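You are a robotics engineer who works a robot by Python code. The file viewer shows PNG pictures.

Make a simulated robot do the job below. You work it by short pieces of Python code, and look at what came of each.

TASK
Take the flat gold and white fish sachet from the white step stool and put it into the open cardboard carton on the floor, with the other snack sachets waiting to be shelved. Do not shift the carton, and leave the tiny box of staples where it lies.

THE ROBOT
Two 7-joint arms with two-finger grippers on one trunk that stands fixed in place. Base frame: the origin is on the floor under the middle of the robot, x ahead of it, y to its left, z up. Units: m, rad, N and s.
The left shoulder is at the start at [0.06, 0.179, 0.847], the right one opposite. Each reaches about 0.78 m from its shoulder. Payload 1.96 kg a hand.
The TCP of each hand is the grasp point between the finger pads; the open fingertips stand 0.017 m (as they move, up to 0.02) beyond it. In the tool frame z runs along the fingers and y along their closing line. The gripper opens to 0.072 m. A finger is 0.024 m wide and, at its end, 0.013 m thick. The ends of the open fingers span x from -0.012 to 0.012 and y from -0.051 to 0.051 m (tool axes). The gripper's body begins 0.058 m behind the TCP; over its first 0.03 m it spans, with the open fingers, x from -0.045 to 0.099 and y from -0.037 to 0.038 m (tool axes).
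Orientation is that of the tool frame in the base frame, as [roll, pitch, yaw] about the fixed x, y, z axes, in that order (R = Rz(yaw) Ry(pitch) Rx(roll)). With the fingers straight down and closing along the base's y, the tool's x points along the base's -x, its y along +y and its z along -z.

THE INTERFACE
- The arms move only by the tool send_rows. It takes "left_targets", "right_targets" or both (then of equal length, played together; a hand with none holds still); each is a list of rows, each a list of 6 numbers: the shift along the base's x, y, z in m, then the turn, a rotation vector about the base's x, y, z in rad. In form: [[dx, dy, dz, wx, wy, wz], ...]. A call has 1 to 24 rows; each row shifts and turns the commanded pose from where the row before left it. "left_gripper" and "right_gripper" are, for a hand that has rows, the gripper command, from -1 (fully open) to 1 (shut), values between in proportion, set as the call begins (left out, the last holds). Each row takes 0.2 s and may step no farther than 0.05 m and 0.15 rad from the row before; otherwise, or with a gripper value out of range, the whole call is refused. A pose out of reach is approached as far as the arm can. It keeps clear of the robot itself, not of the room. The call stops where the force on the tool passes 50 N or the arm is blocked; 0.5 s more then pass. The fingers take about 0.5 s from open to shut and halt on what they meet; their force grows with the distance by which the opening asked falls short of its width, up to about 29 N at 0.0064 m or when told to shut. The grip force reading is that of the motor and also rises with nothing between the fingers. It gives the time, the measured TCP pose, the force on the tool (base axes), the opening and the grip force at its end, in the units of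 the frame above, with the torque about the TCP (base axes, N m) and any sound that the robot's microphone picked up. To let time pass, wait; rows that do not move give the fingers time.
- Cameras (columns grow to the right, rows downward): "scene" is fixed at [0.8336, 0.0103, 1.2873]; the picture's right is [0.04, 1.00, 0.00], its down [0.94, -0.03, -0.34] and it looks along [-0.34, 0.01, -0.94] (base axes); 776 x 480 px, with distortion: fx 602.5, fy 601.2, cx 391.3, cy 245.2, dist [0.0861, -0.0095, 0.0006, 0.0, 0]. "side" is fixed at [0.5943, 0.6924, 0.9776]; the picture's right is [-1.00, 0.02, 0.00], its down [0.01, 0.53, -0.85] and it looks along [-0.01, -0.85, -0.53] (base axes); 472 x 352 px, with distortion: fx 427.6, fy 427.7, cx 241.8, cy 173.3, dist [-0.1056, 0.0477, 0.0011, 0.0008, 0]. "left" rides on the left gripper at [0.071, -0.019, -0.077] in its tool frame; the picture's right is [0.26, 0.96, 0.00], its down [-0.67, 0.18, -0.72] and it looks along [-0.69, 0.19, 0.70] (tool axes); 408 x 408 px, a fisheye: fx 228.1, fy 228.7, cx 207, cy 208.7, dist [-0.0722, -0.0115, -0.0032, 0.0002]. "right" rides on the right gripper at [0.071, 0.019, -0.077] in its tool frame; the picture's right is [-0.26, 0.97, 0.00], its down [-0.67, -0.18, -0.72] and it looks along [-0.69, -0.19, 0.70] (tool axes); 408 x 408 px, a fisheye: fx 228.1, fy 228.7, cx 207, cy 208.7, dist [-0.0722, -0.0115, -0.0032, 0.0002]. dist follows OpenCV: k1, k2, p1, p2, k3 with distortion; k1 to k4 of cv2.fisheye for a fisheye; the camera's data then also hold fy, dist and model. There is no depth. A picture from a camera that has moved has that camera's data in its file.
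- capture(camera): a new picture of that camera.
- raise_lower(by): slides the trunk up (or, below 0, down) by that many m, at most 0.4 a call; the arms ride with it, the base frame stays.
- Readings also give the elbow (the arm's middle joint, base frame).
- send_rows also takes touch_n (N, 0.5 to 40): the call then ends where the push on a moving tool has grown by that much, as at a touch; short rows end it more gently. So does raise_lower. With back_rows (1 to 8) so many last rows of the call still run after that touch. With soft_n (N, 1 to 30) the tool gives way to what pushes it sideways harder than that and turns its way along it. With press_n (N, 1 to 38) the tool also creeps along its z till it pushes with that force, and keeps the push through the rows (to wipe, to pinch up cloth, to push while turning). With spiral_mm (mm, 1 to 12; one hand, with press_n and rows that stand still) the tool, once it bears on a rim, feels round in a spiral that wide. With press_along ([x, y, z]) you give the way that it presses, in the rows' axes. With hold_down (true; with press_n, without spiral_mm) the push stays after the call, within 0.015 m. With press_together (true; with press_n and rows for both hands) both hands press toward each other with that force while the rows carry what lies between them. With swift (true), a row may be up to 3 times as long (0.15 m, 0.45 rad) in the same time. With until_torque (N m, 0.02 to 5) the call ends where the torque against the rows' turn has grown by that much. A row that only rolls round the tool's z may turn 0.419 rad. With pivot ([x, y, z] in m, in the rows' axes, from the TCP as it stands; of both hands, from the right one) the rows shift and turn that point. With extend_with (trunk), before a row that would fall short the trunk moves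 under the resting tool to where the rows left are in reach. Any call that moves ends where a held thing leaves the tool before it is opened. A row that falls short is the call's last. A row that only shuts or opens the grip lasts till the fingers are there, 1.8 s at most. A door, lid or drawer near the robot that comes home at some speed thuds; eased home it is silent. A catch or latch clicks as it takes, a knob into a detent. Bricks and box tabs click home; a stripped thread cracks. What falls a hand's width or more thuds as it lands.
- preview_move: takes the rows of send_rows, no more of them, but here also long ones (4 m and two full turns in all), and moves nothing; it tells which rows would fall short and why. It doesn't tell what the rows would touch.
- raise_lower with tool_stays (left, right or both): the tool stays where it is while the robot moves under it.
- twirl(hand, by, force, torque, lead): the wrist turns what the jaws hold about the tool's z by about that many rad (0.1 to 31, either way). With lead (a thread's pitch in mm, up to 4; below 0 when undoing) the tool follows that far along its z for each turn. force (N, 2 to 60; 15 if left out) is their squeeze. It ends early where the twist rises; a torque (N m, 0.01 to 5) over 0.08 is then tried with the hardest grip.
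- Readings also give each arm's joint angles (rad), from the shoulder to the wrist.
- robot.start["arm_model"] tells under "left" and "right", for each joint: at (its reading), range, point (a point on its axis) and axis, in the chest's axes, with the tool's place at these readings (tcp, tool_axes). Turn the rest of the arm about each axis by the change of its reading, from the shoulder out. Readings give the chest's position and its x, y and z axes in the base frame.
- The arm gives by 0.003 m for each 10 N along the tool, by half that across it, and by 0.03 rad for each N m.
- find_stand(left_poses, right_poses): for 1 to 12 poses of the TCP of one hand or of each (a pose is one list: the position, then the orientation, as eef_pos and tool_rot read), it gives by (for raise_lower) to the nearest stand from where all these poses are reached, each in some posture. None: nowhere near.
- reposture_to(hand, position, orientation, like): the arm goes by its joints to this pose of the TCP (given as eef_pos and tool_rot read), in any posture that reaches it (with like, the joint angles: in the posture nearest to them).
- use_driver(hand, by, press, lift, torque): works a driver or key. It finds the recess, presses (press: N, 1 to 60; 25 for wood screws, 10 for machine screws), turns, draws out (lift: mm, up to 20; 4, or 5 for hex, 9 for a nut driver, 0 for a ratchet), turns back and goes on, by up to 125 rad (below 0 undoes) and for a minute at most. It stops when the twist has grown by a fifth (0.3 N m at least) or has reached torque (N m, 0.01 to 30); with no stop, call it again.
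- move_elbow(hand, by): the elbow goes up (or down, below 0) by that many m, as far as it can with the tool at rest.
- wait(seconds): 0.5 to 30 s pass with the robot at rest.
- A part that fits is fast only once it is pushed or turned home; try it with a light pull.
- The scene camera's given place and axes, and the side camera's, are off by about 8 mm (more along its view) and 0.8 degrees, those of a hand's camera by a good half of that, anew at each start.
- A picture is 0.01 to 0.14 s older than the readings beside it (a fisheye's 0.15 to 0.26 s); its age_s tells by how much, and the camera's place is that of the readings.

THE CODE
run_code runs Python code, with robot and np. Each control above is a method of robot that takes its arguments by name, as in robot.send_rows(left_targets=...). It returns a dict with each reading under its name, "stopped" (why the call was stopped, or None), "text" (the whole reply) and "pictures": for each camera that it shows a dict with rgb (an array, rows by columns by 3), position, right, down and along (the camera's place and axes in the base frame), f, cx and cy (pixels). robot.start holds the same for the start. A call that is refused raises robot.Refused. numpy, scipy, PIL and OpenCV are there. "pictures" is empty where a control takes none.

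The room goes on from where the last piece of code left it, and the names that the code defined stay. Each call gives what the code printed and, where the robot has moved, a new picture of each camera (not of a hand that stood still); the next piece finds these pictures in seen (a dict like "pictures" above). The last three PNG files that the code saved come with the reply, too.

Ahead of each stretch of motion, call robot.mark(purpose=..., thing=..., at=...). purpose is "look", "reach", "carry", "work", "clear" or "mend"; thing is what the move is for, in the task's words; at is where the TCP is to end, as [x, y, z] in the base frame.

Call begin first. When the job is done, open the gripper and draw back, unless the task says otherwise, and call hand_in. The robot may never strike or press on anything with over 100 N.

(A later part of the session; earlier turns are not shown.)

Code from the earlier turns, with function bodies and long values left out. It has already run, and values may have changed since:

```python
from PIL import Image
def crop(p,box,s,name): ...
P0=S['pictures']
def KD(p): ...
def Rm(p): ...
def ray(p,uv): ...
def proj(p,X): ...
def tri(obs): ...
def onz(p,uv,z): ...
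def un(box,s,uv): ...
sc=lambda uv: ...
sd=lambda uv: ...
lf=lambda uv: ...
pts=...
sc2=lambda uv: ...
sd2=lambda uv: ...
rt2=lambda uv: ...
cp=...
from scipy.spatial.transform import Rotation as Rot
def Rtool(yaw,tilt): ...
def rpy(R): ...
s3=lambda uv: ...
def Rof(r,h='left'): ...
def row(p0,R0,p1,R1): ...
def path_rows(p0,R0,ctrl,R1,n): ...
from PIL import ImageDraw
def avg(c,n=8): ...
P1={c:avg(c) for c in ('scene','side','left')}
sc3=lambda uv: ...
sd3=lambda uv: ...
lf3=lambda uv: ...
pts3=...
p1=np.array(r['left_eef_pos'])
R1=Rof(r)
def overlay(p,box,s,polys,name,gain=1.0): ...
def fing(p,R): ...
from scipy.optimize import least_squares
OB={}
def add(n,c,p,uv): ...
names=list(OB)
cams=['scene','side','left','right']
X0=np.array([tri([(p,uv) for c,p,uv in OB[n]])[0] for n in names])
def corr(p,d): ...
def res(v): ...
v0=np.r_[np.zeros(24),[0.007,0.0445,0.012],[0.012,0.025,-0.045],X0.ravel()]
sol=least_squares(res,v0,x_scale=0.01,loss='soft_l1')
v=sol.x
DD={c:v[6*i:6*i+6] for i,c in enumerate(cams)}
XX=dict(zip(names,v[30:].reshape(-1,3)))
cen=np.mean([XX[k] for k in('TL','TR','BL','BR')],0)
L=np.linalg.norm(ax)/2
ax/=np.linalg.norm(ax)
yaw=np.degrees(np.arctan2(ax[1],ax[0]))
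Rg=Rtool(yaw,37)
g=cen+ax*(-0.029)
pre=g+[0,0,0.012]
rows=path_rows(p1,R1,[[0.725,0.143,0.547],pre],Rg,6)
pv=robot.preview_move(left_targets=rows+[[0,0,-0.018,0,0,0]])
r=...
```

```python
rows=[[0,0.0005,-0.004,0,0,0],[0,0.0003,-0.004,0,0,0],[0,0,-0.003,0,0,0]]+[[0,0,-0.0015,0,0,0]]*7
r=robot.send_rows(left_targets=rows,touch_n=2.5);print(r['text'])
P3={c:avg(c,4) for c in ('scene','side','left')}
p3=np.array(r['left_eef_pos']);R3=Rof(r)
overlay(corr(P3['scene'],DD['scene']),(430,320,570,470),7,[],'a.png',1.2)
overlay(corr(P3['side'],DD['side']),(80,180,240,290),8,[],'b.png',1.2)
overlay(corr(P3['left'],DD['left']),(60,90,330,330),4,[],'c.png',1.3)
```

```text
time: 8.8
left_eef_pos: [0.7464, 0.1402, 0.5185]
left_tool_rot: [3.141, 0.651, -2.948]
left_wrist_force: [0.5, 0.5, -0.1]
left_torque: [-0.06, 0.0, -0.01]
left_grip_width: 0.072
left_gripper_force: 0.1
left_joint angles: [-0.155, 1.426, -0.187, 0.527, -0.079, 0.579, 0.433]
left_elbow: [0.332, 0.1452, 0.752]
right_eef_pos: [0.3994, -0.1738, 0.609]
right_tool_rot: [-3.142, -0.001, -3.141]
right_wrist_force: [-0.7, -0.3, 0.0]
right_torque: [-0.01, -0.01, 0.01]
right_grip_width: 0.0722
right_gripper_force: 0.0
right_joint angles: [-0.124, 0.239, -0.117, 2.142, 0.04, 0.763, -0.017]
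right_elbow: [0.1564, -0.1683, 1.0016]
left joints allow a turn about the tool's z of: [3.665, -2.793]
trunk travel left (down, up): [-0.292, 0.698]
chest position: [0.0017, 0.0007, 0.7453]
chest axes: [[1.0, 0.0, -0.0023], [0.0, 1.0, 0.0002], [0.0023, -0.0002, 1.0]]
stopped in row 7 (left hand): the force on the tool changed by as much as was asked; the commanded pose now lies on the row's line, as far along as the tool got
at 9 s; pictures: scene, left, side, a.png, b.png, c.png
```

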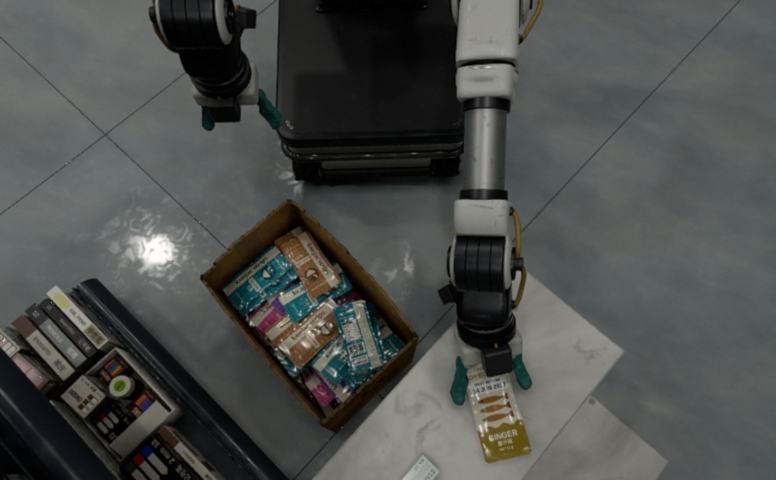

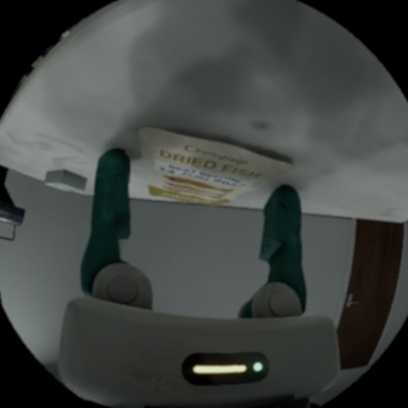

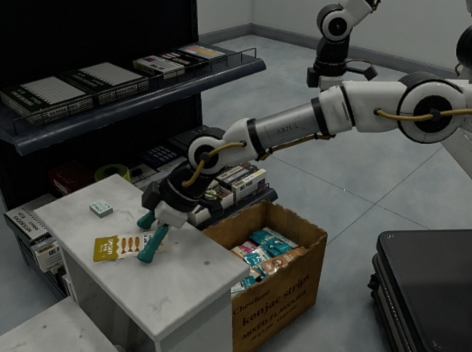

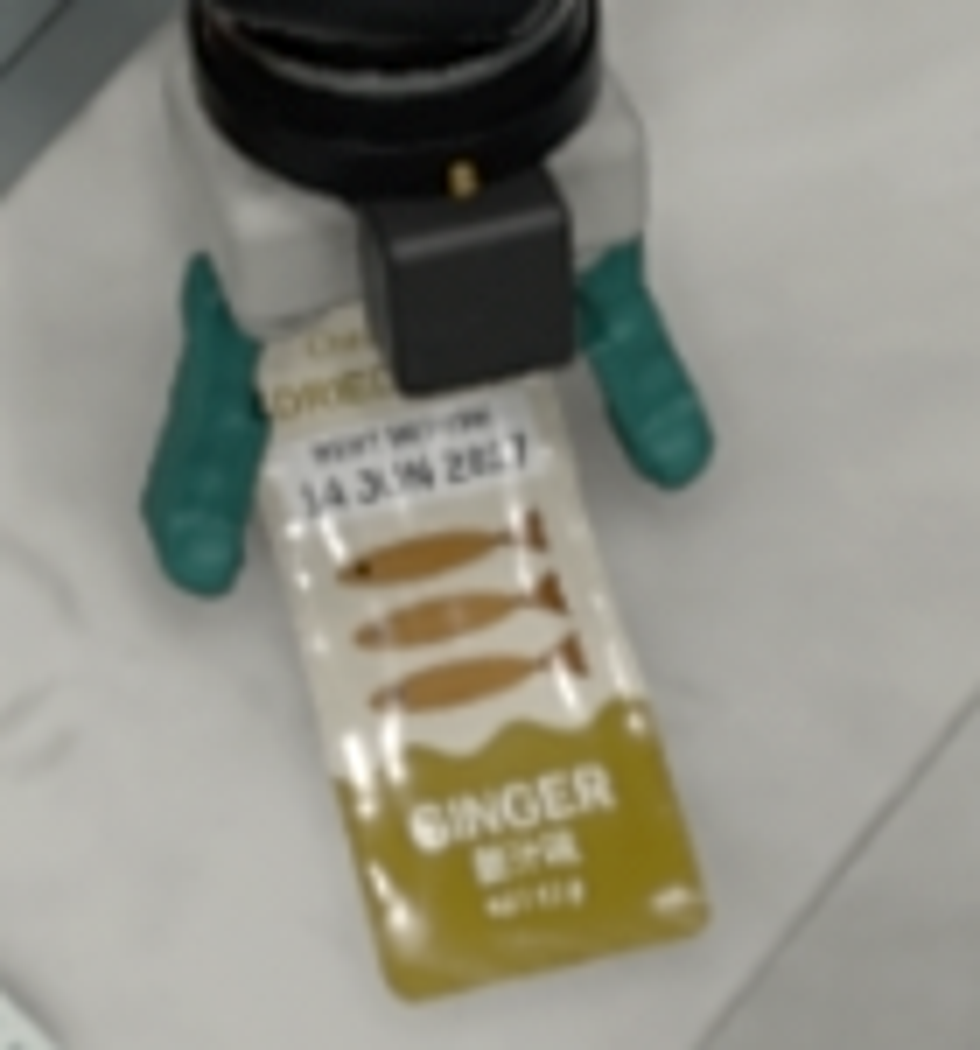

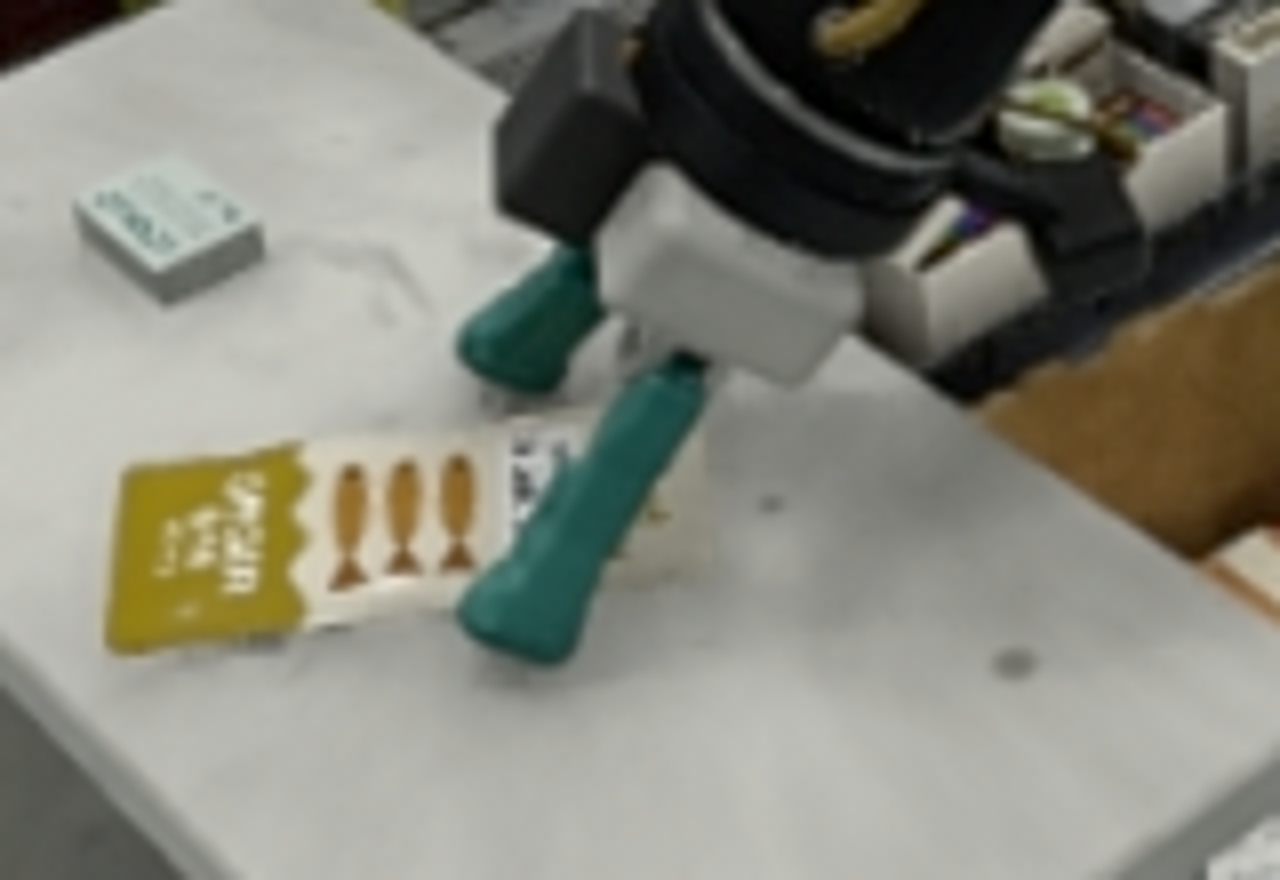

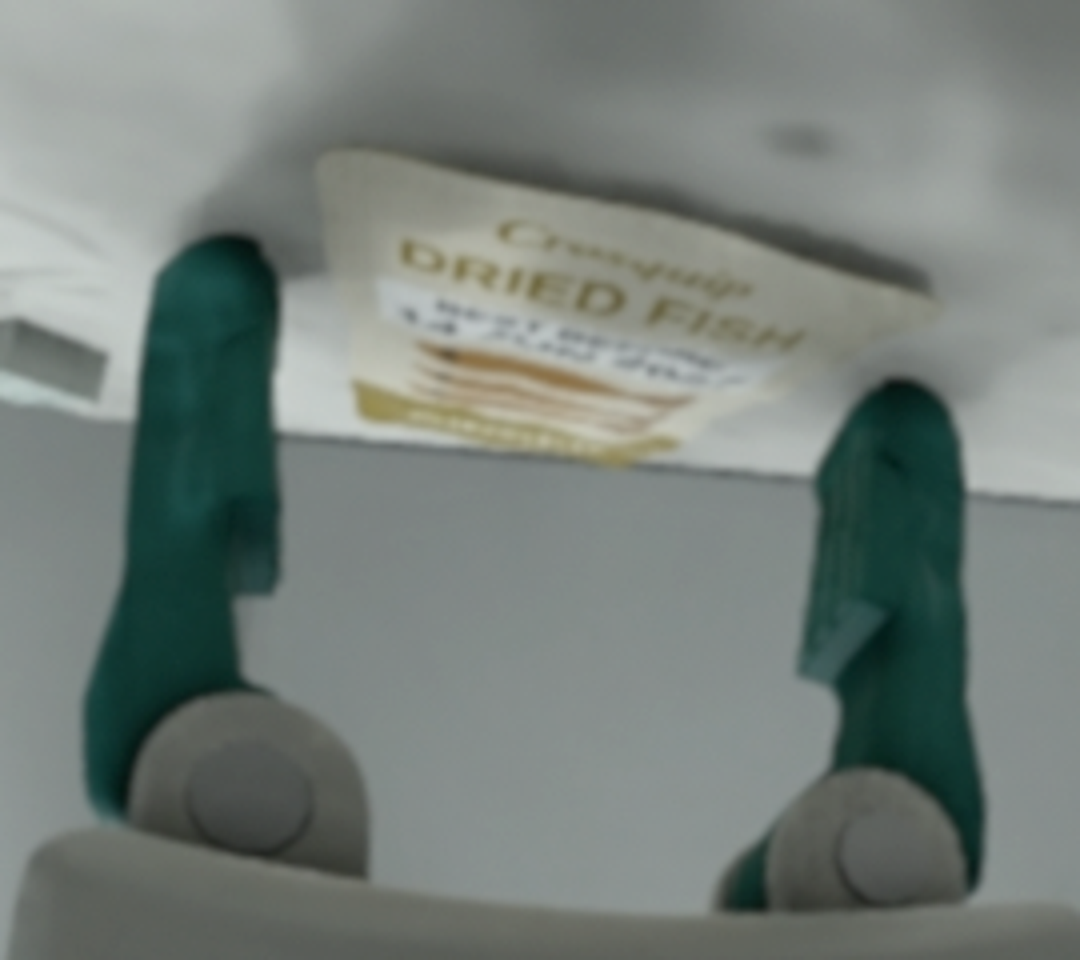

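```python
r=robot.send_rows(left_targets=[[0]*6]*3,left_gripper=-0.36);print(r['text'])
def views(n=4):
    P={c:avg(c,n) for c in ('scene','side','left')}
    overlay(P['scene'],(430,320,570,470),7,[],'a.png',1.2)
    overlay(P['side'],(80,160,240,290),7,[],'b.png',1.2)
    overlay(P['left'],(60,90,330,330),4,[],'c.png',1.3)
    return P
P4=views()
```

```text
time: 14.3
left_eef_pos: [0.7447, 0.1402, 0.5207]
left_tool_rot: [-3.142, 0.649, -2.948]
left_wrist_force: [-0.7, -0.1, 3.8]
left_mean force: [-1.34, -0.54, 3.88]
left_torque: [-0.03, 0.03, -0.02]
left_grip_width: 0.0488
left_gripper_force: 0.2
left_joint angles: [-0.159, 1.412, -0.185, 0.548, -0.079, 0.572, 0.433]
left_elbow: [0.3285, 0.1406, 0.7532]
right_eef_pos: [0.3992, -0.1739, 0.6091]
right_tool_rot: [-3.142, -0.001, -3.141]
right_wrist_force: [0.0, -1.1, -1.4]
right_mean force: [0.01, -0.07, -0.04]
right_torque: [-0.01, -0.01, -0.03]
right_grip_width: 0.0722
right_gripper_force: 0.1
right_joint angles: [-0.124, 0.241, -0.117, 2.14, 0.04, 0.763, -0.019]
right_elbow: [0.1564, -0.1683, 1.0016]
left joints allow a turn about the tool's z of: [3.665, -2.793]
trunk travel left (down, up): [-0.292, 0.698]
chest position: [0.0014, 0.0006, 0.7454]
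chest axes: [[1.0, 0.0, -0.0018], [0.0, 1.0, 0.0003], [0.0018, -0.0003, 1.0]]
at 14 s; pictures: scene, left, side, a.png, b.png, c.png
```

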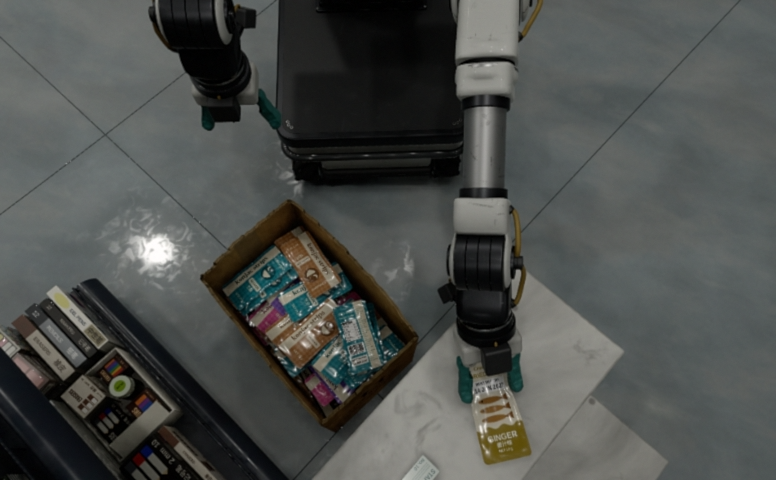

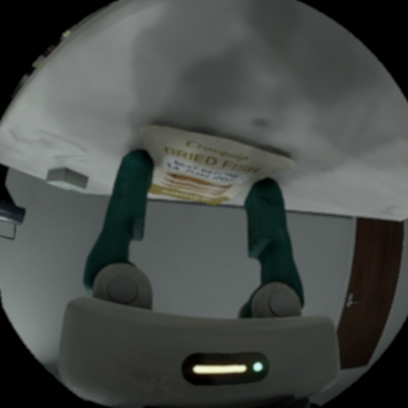

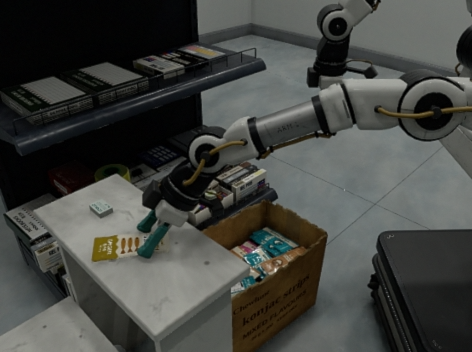

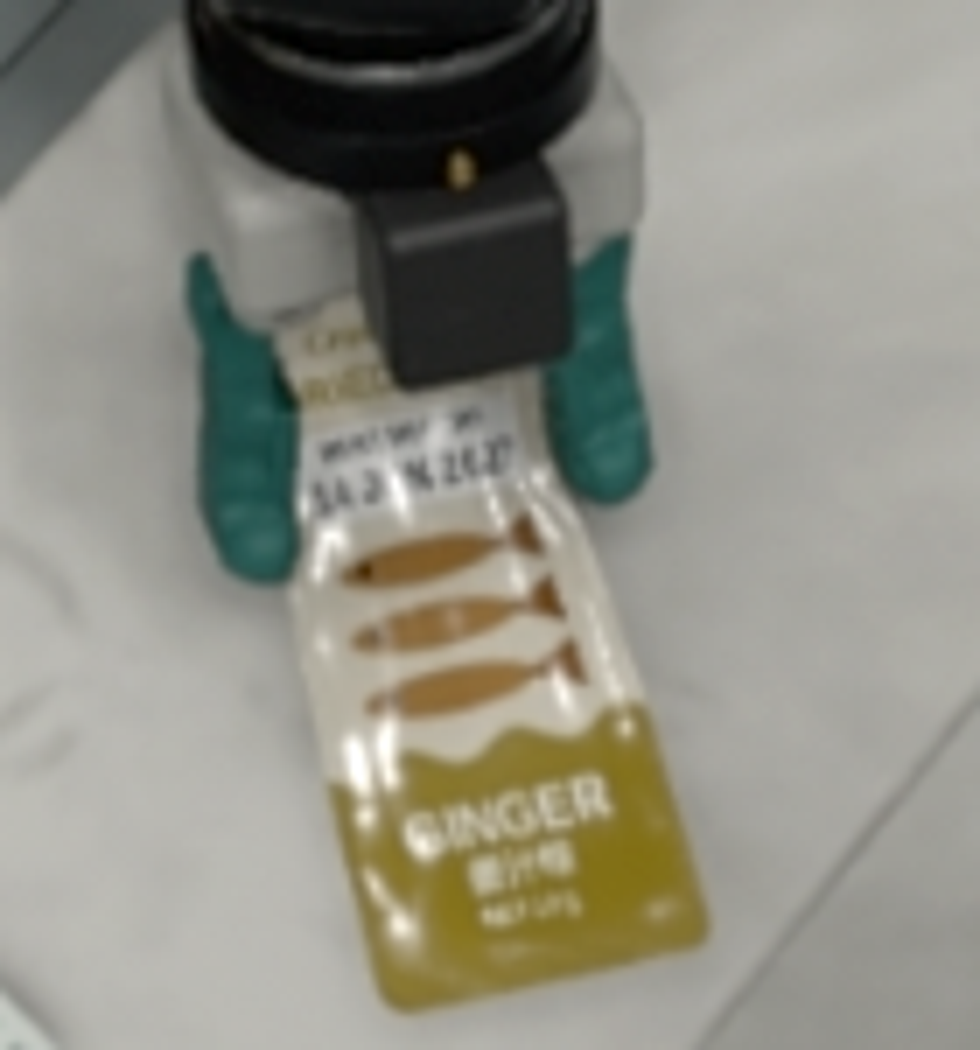

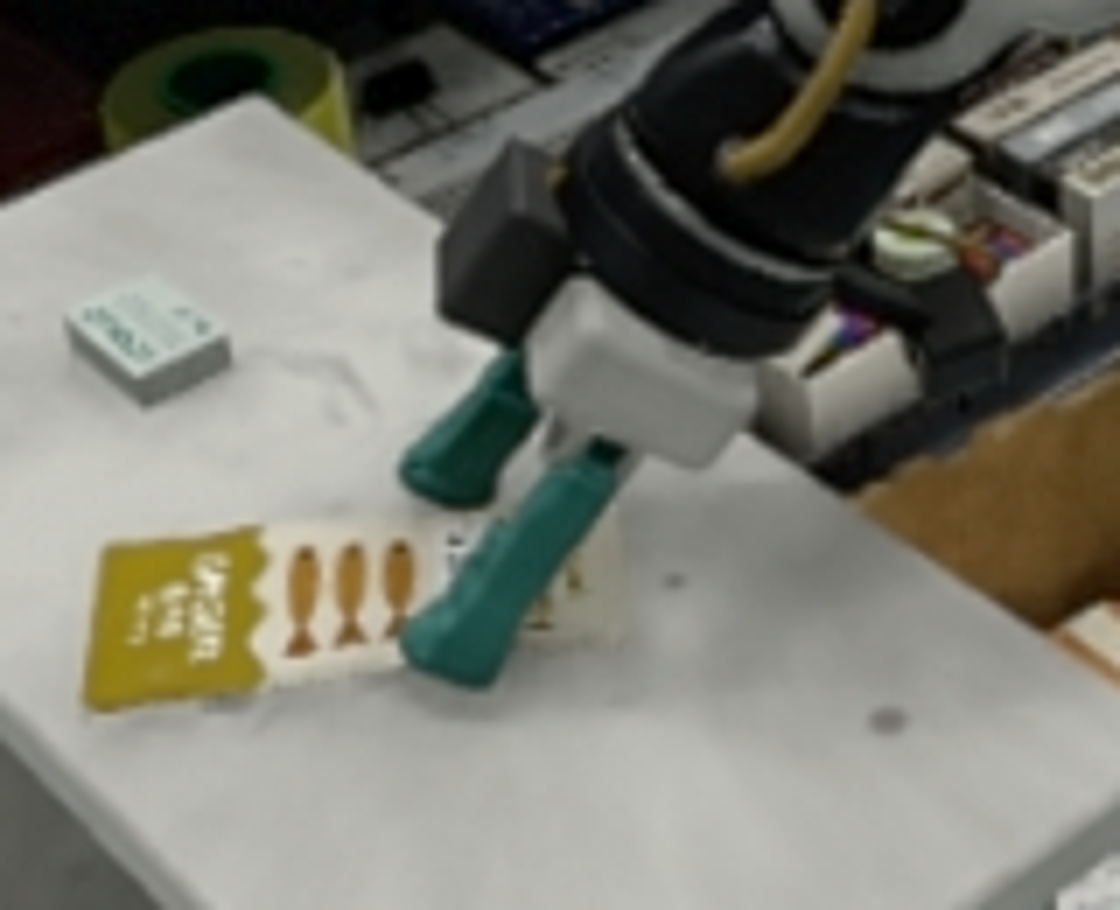

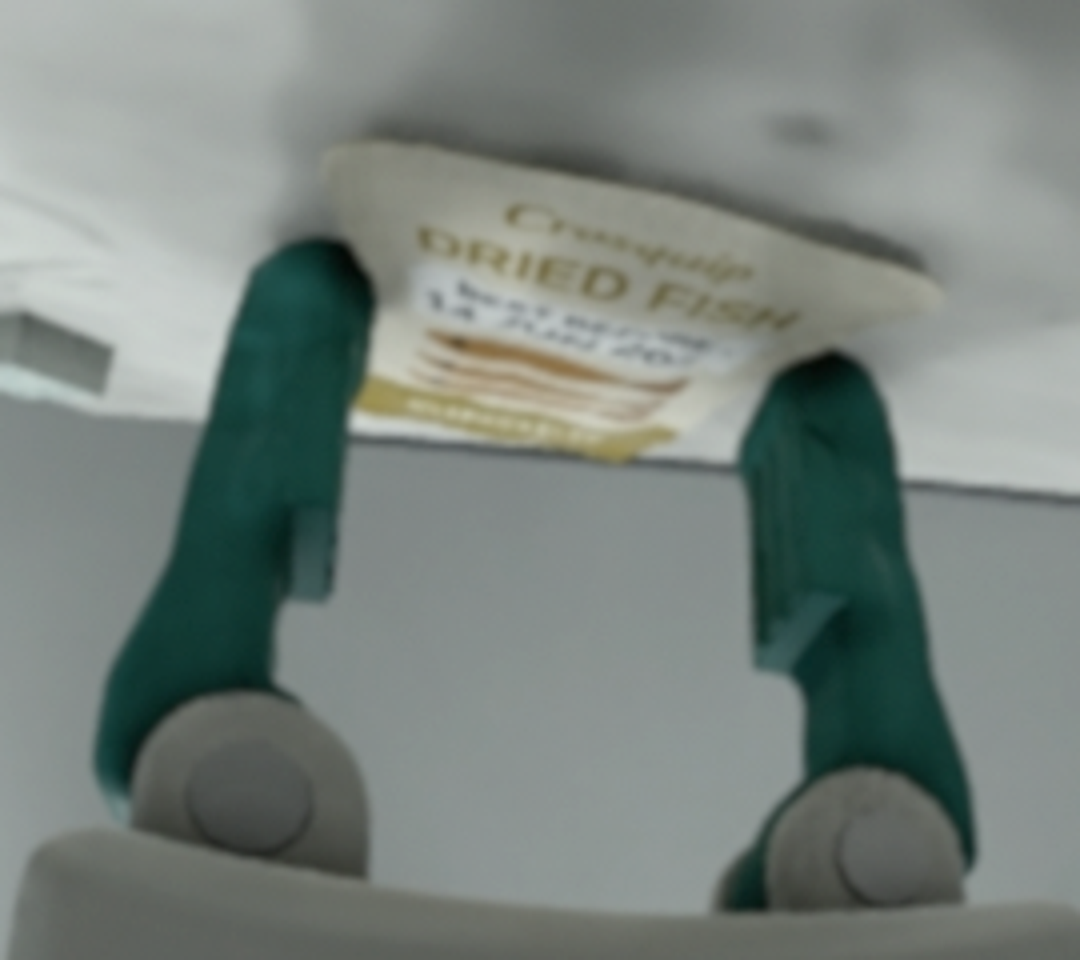

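```python
r=robot.send_rows(left_targets=[[0]*6]*3,left_gripper=0.22);print(r['text'])
P5=views(1)
```

```text
time: 16.1
left_eef_pos: [0.7448, 0.1407, 0.5208]
left_tool_rot: [-3.142, 0.651, -2.948]
left_wrist_force: [-1.3, 0.9, 5.5]
left_mean force: [-1.04, -0.22, 4.85]
left_torque: [-0.03, -0.01, 0.0]
left_grip_width: 0.0269
left_gripper_force: 0.7
left_joint angles: [-0.159, 1.412, -0.185, 0.55, -0.079, 0.571, 0.431]
left_elbow: [0.3285, 0.1406, 0.7532]
right_eef_pos: [0.3992, -0.1737, 0.6091]
right_tool_rot: [-3.142, -0.001, -3.141]
right_wrist_force: [0.1, 0.0, 0.0]
right_mean force: [-0.25, -0.02, 0.0]
right_torque: [-0.01, -0.04, -0.04]
right_grip_width: 0.0722
right_gripper_force: 0.1
right_joint angles: [-0.124, 0.241, -0.117, 2.14, 0.04, 0.763, -0.019]
right_elbow: [0.1564, -0.1683, 1.0016]
left joints allow a turn about the tool's z of: [3.665, -2.793]
trunk travel left (down, up): [-0.292, 0.698]
chest position: [0.0013, 0.0006, 0.7454]
chest axes: [[1.0, 0.0001, -0.0017], [-0.0001, 1.0, 0.0003], [0.0017, -0.0003, 1.0]]
at 16 s; pictures: scene, left, side, a.png, b.png, c.png
```

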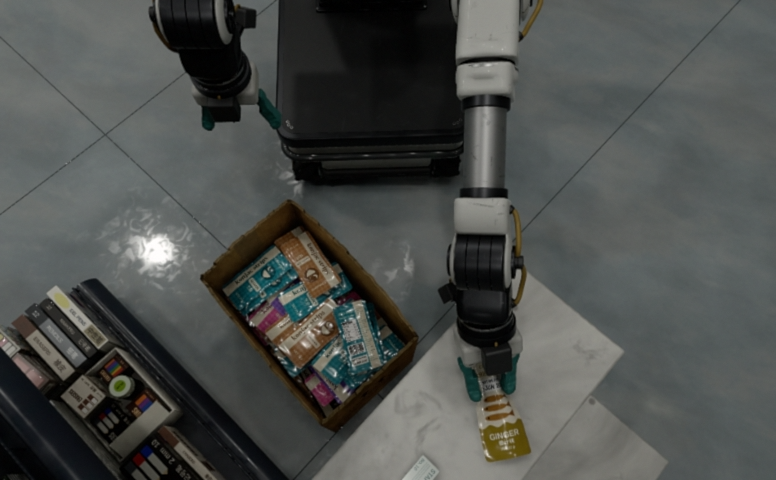

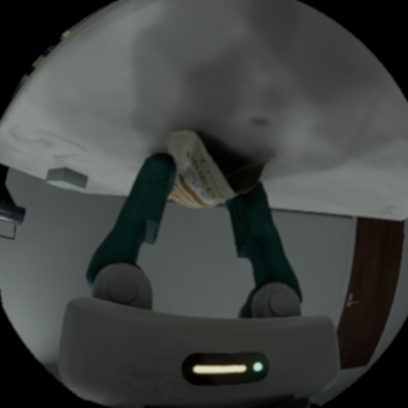

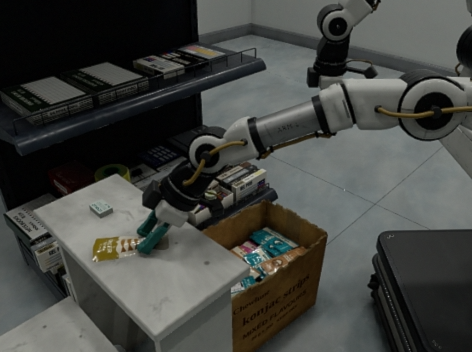

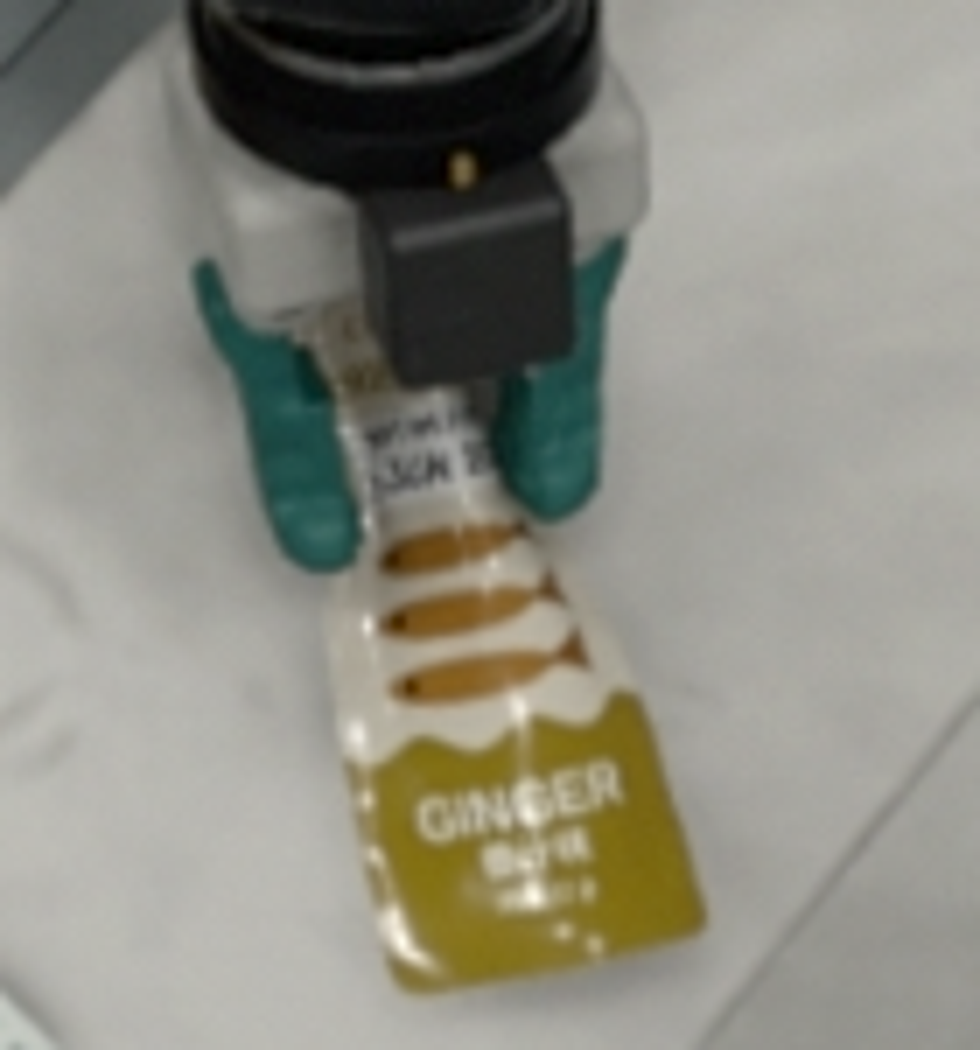

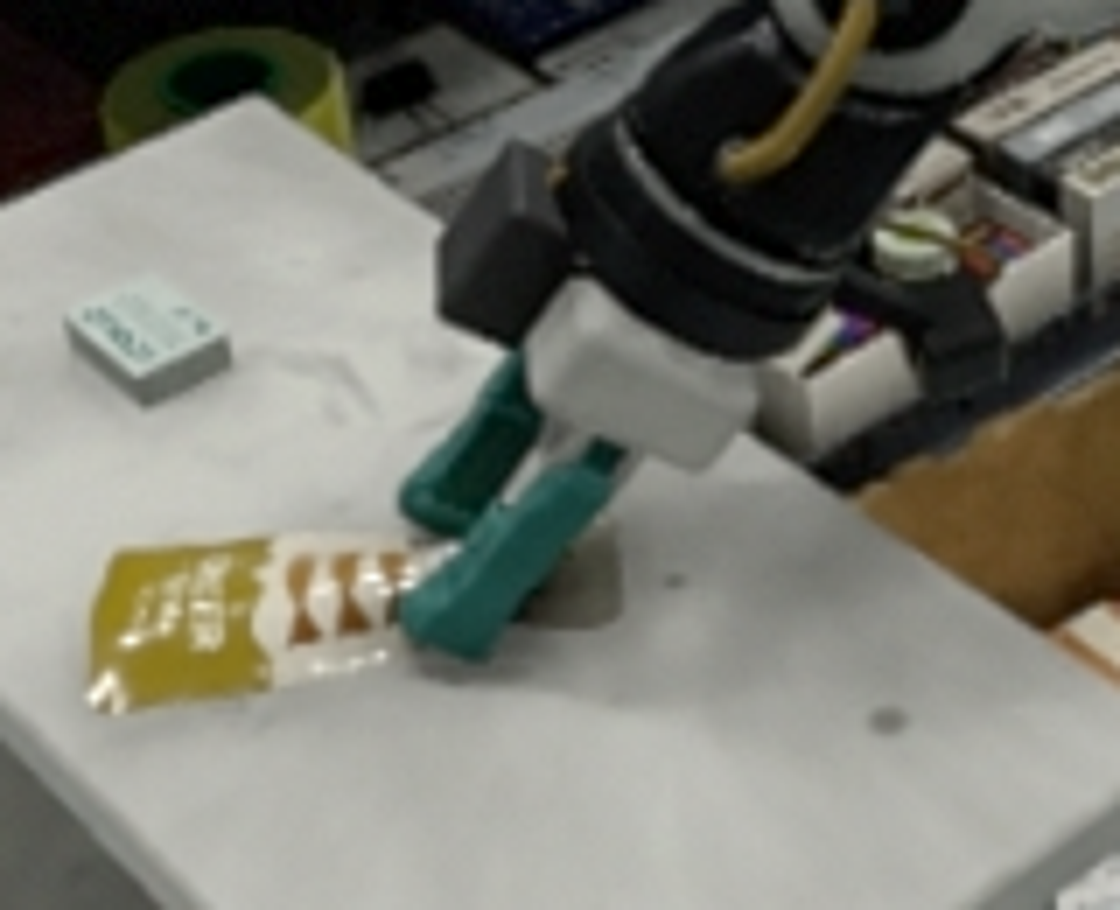

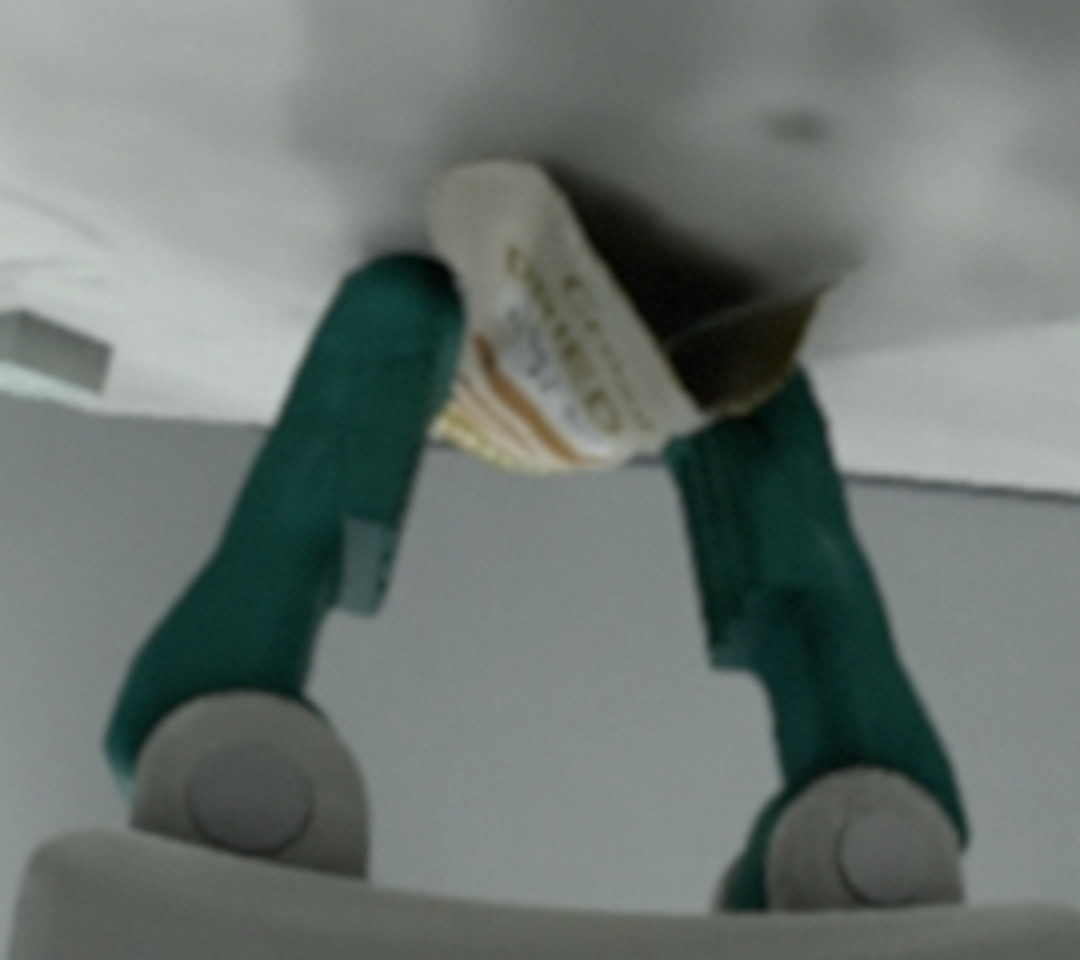

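```python
r=robot.send_rows(left_targets=[[0]*6]*2,left_gripper=0.85);print(r['text'])
P6=views(1)
```

```text
time: 17.5
left_eef_pos: [0.7446, 0.1403, 0.5185]
left_tool_rot: [-3.142, 0.649, -2.948]
left_wrist_force: [-0.3, -0.3, 1.6]
left_mean force: [-0.61, -0.1, 3.62]
left_torque: [-0.05, -0.01, -0.02]
left_grip_width: 0.0012
left_gripper_force: 9.6
left_joint angles: [-0.157, 1.414, -0.185, 0.552, -0.079, 0.567, 0.431]
left_elbow: [0.3298, 0.1416, 0.756]
right_eef_pos: [0.3993, -0.1737, 0.6091]
right_tool_rot: [-3.142, -0.001, -3.141]
right_wrist_force: [-1.1, 0.9, -0.8]
right_mean force: [0.26, 0.07, 0.07]
right_torque: [0.0, -0.02, 0.02]
right_grip_width: 0.0722
right_gripper_force: 0.1
right_joint angles: [-0.124, 0.239, -0.117, 2.142, 0.04, 0.763, -0.017]
right_elbow: [0.1564, -0.1683, 1.0016]
left joints allow a turn about the tool's z of: [3.665, -2.793]
trunk travel left (down, up): [-0.292, 0.698]
chest position: [0.0016, 0.0006, 0.7454]
chest axes: [[1.0, 0.0001, -0.0022], [-0.0001, 1.0, 0.0002], [0.0022, -0.0002, 1.0]]
at 18 s; pictures: scene, left, side, a.png, b.png, c.png
```

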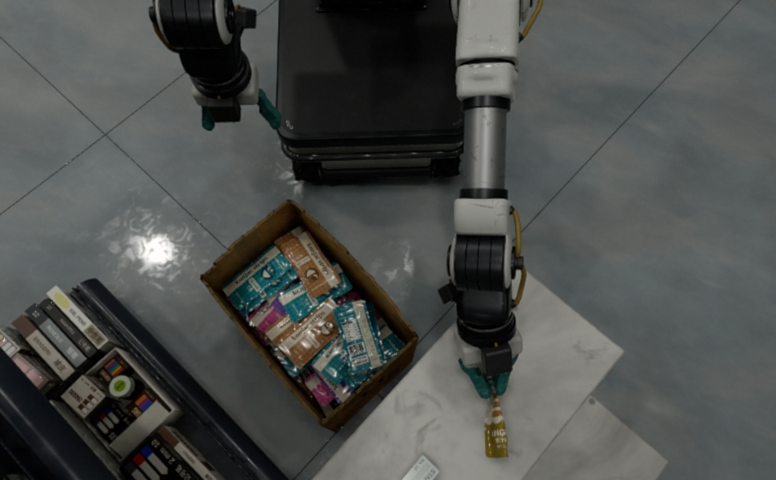

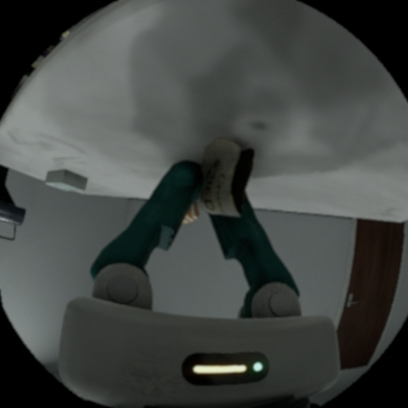

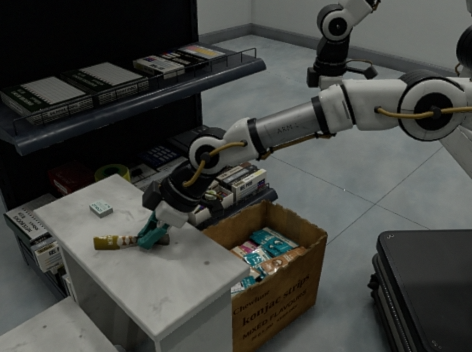

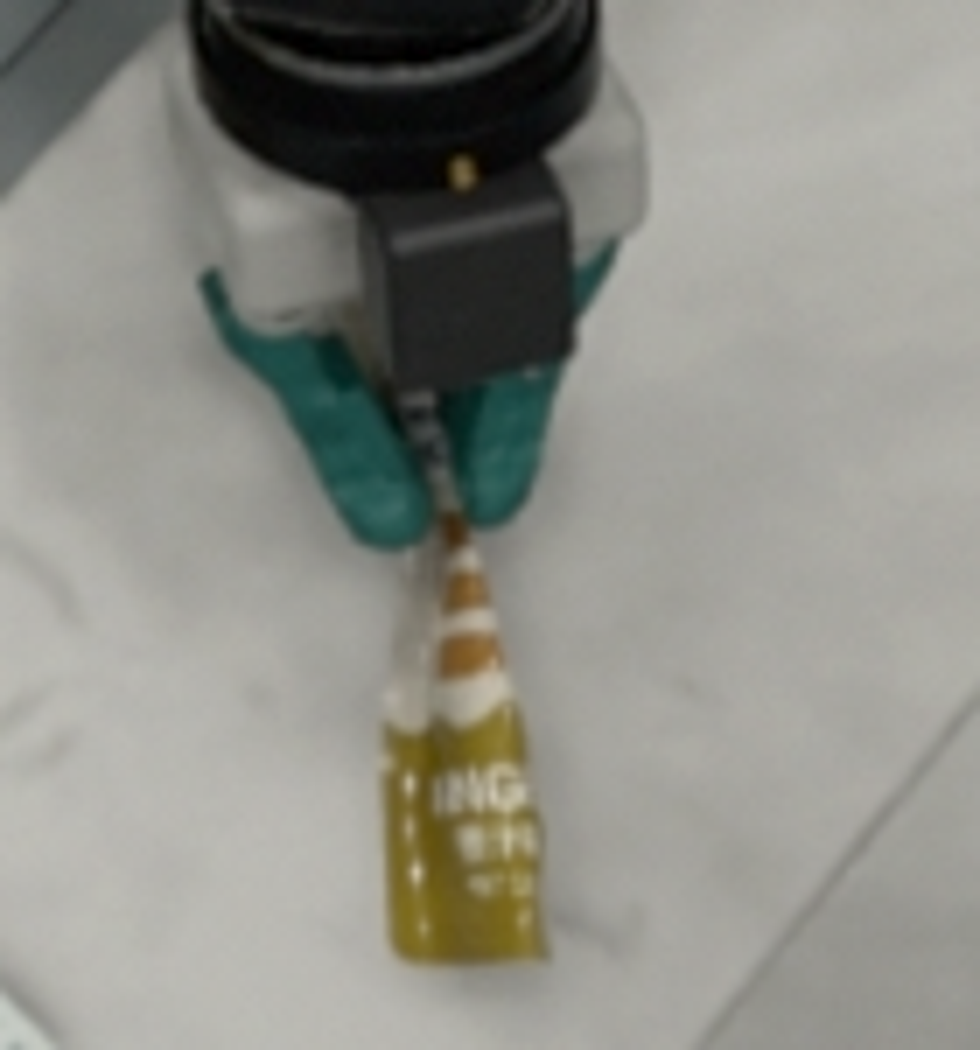

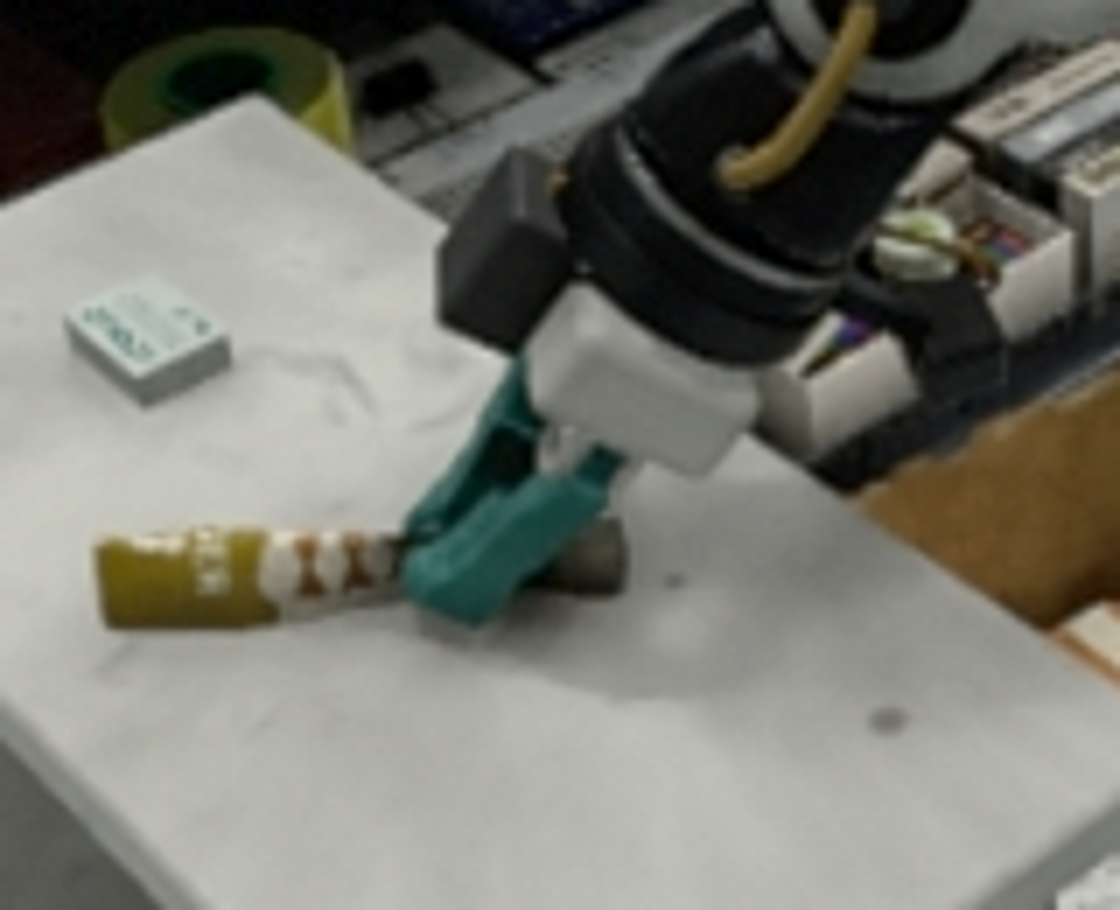

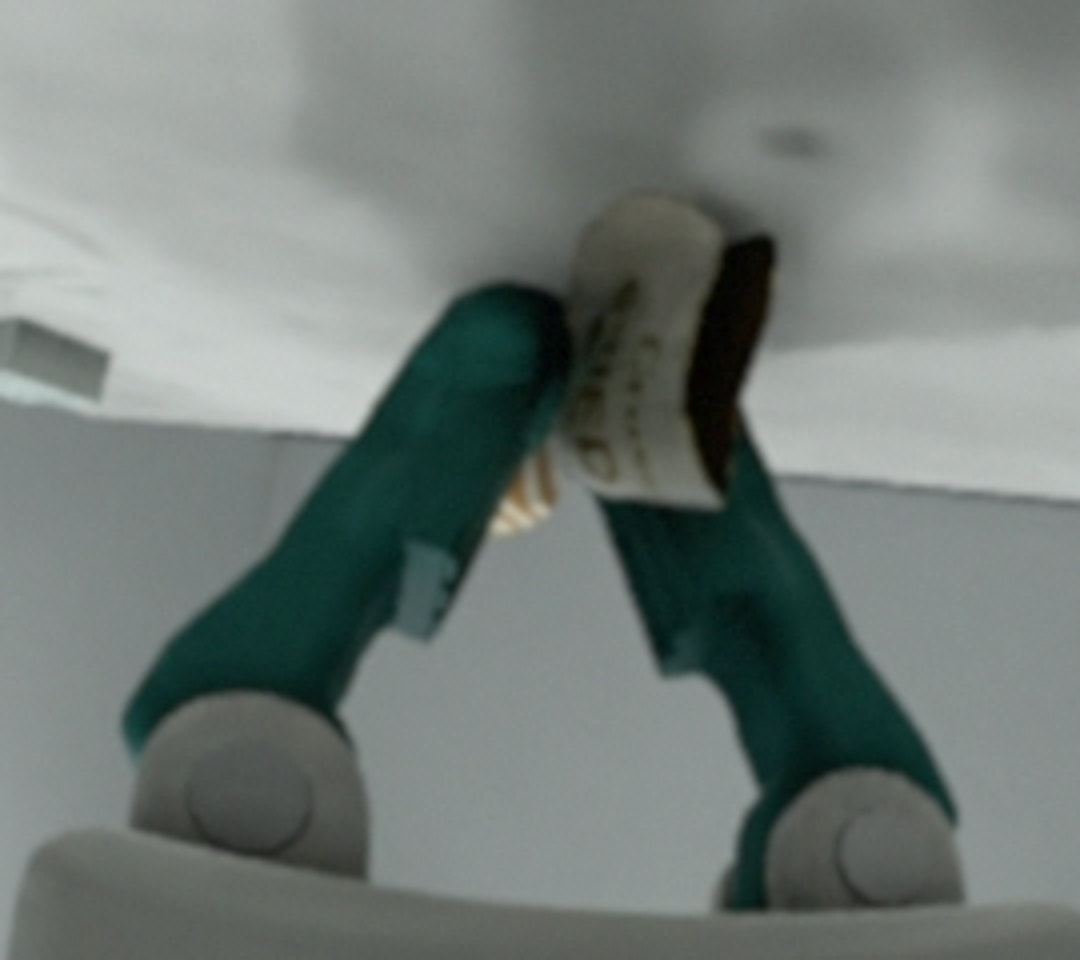

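```python
place=np.array([0.578,-0.112,0.228]);Rp=Rtool(20,30)
robot.mark(purpose='carry',thing='flat gold and white fish sachet',at=[float(x) for x in place])
p6=np.array(r['left_eef_pos']);R6=Rof(r)
rows=path_rows(p6,R6,[p6+[-0.003,0,0.035],[0.722,0.127,0.568]],R6,5)
r=robot.send_rows(left_targets=rows);print(r['text'])
P7=views(1)
```

```text
time: 19.2
left_eef_pos: [0.7222, 0.1265, 0.5676]
left_tool_rot: [-3.142, 0.651, -2.95]
left_wrist_force: [0.4, -0.1, 0.0]
left_torque: [0.0, 0.03, -0.01]
left_grip_width: 0.0012
left_gripper_force: 9.2
left_joint angles: [-0.232, 1.141, -0.213, 0.909, -0.091, 0.489, 0.461]
left_elbow: [0.3151, 0.1245, 0.8275]
right_eef_pos: [0.3993, -0.1738, 0.609]
right_tool_rot: [-3.142, -0.001, -3.141]
right_wrist_force: [-0.2, -0.3, -0.6]
right_torque: [-0.02, -0.01, -0.01]
right_grip_width: 0.0722
right_gripper_force: 0.0
right_joint angles: [-0.124, 0.239, -0.117, 2.142, 0.04, 0.763, -0.017]
right_elbow: [0.1564, -0.1683, 1.0016]
left joints allow a turn about the tool's z of: [3.84, -2.967]
trunk travel left (down, up): [-0.292, 0.698]
chest position: [0.0017, 0.0006, 0.7454]
chest axes: [[1.0, 0.0, -0.0023], [0.0, 1.0, 0.0003], [0.0023, -0.0003, 1.0]]
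at 20 s; pictures: scene, left, side, a.png, b.png, c.png
```

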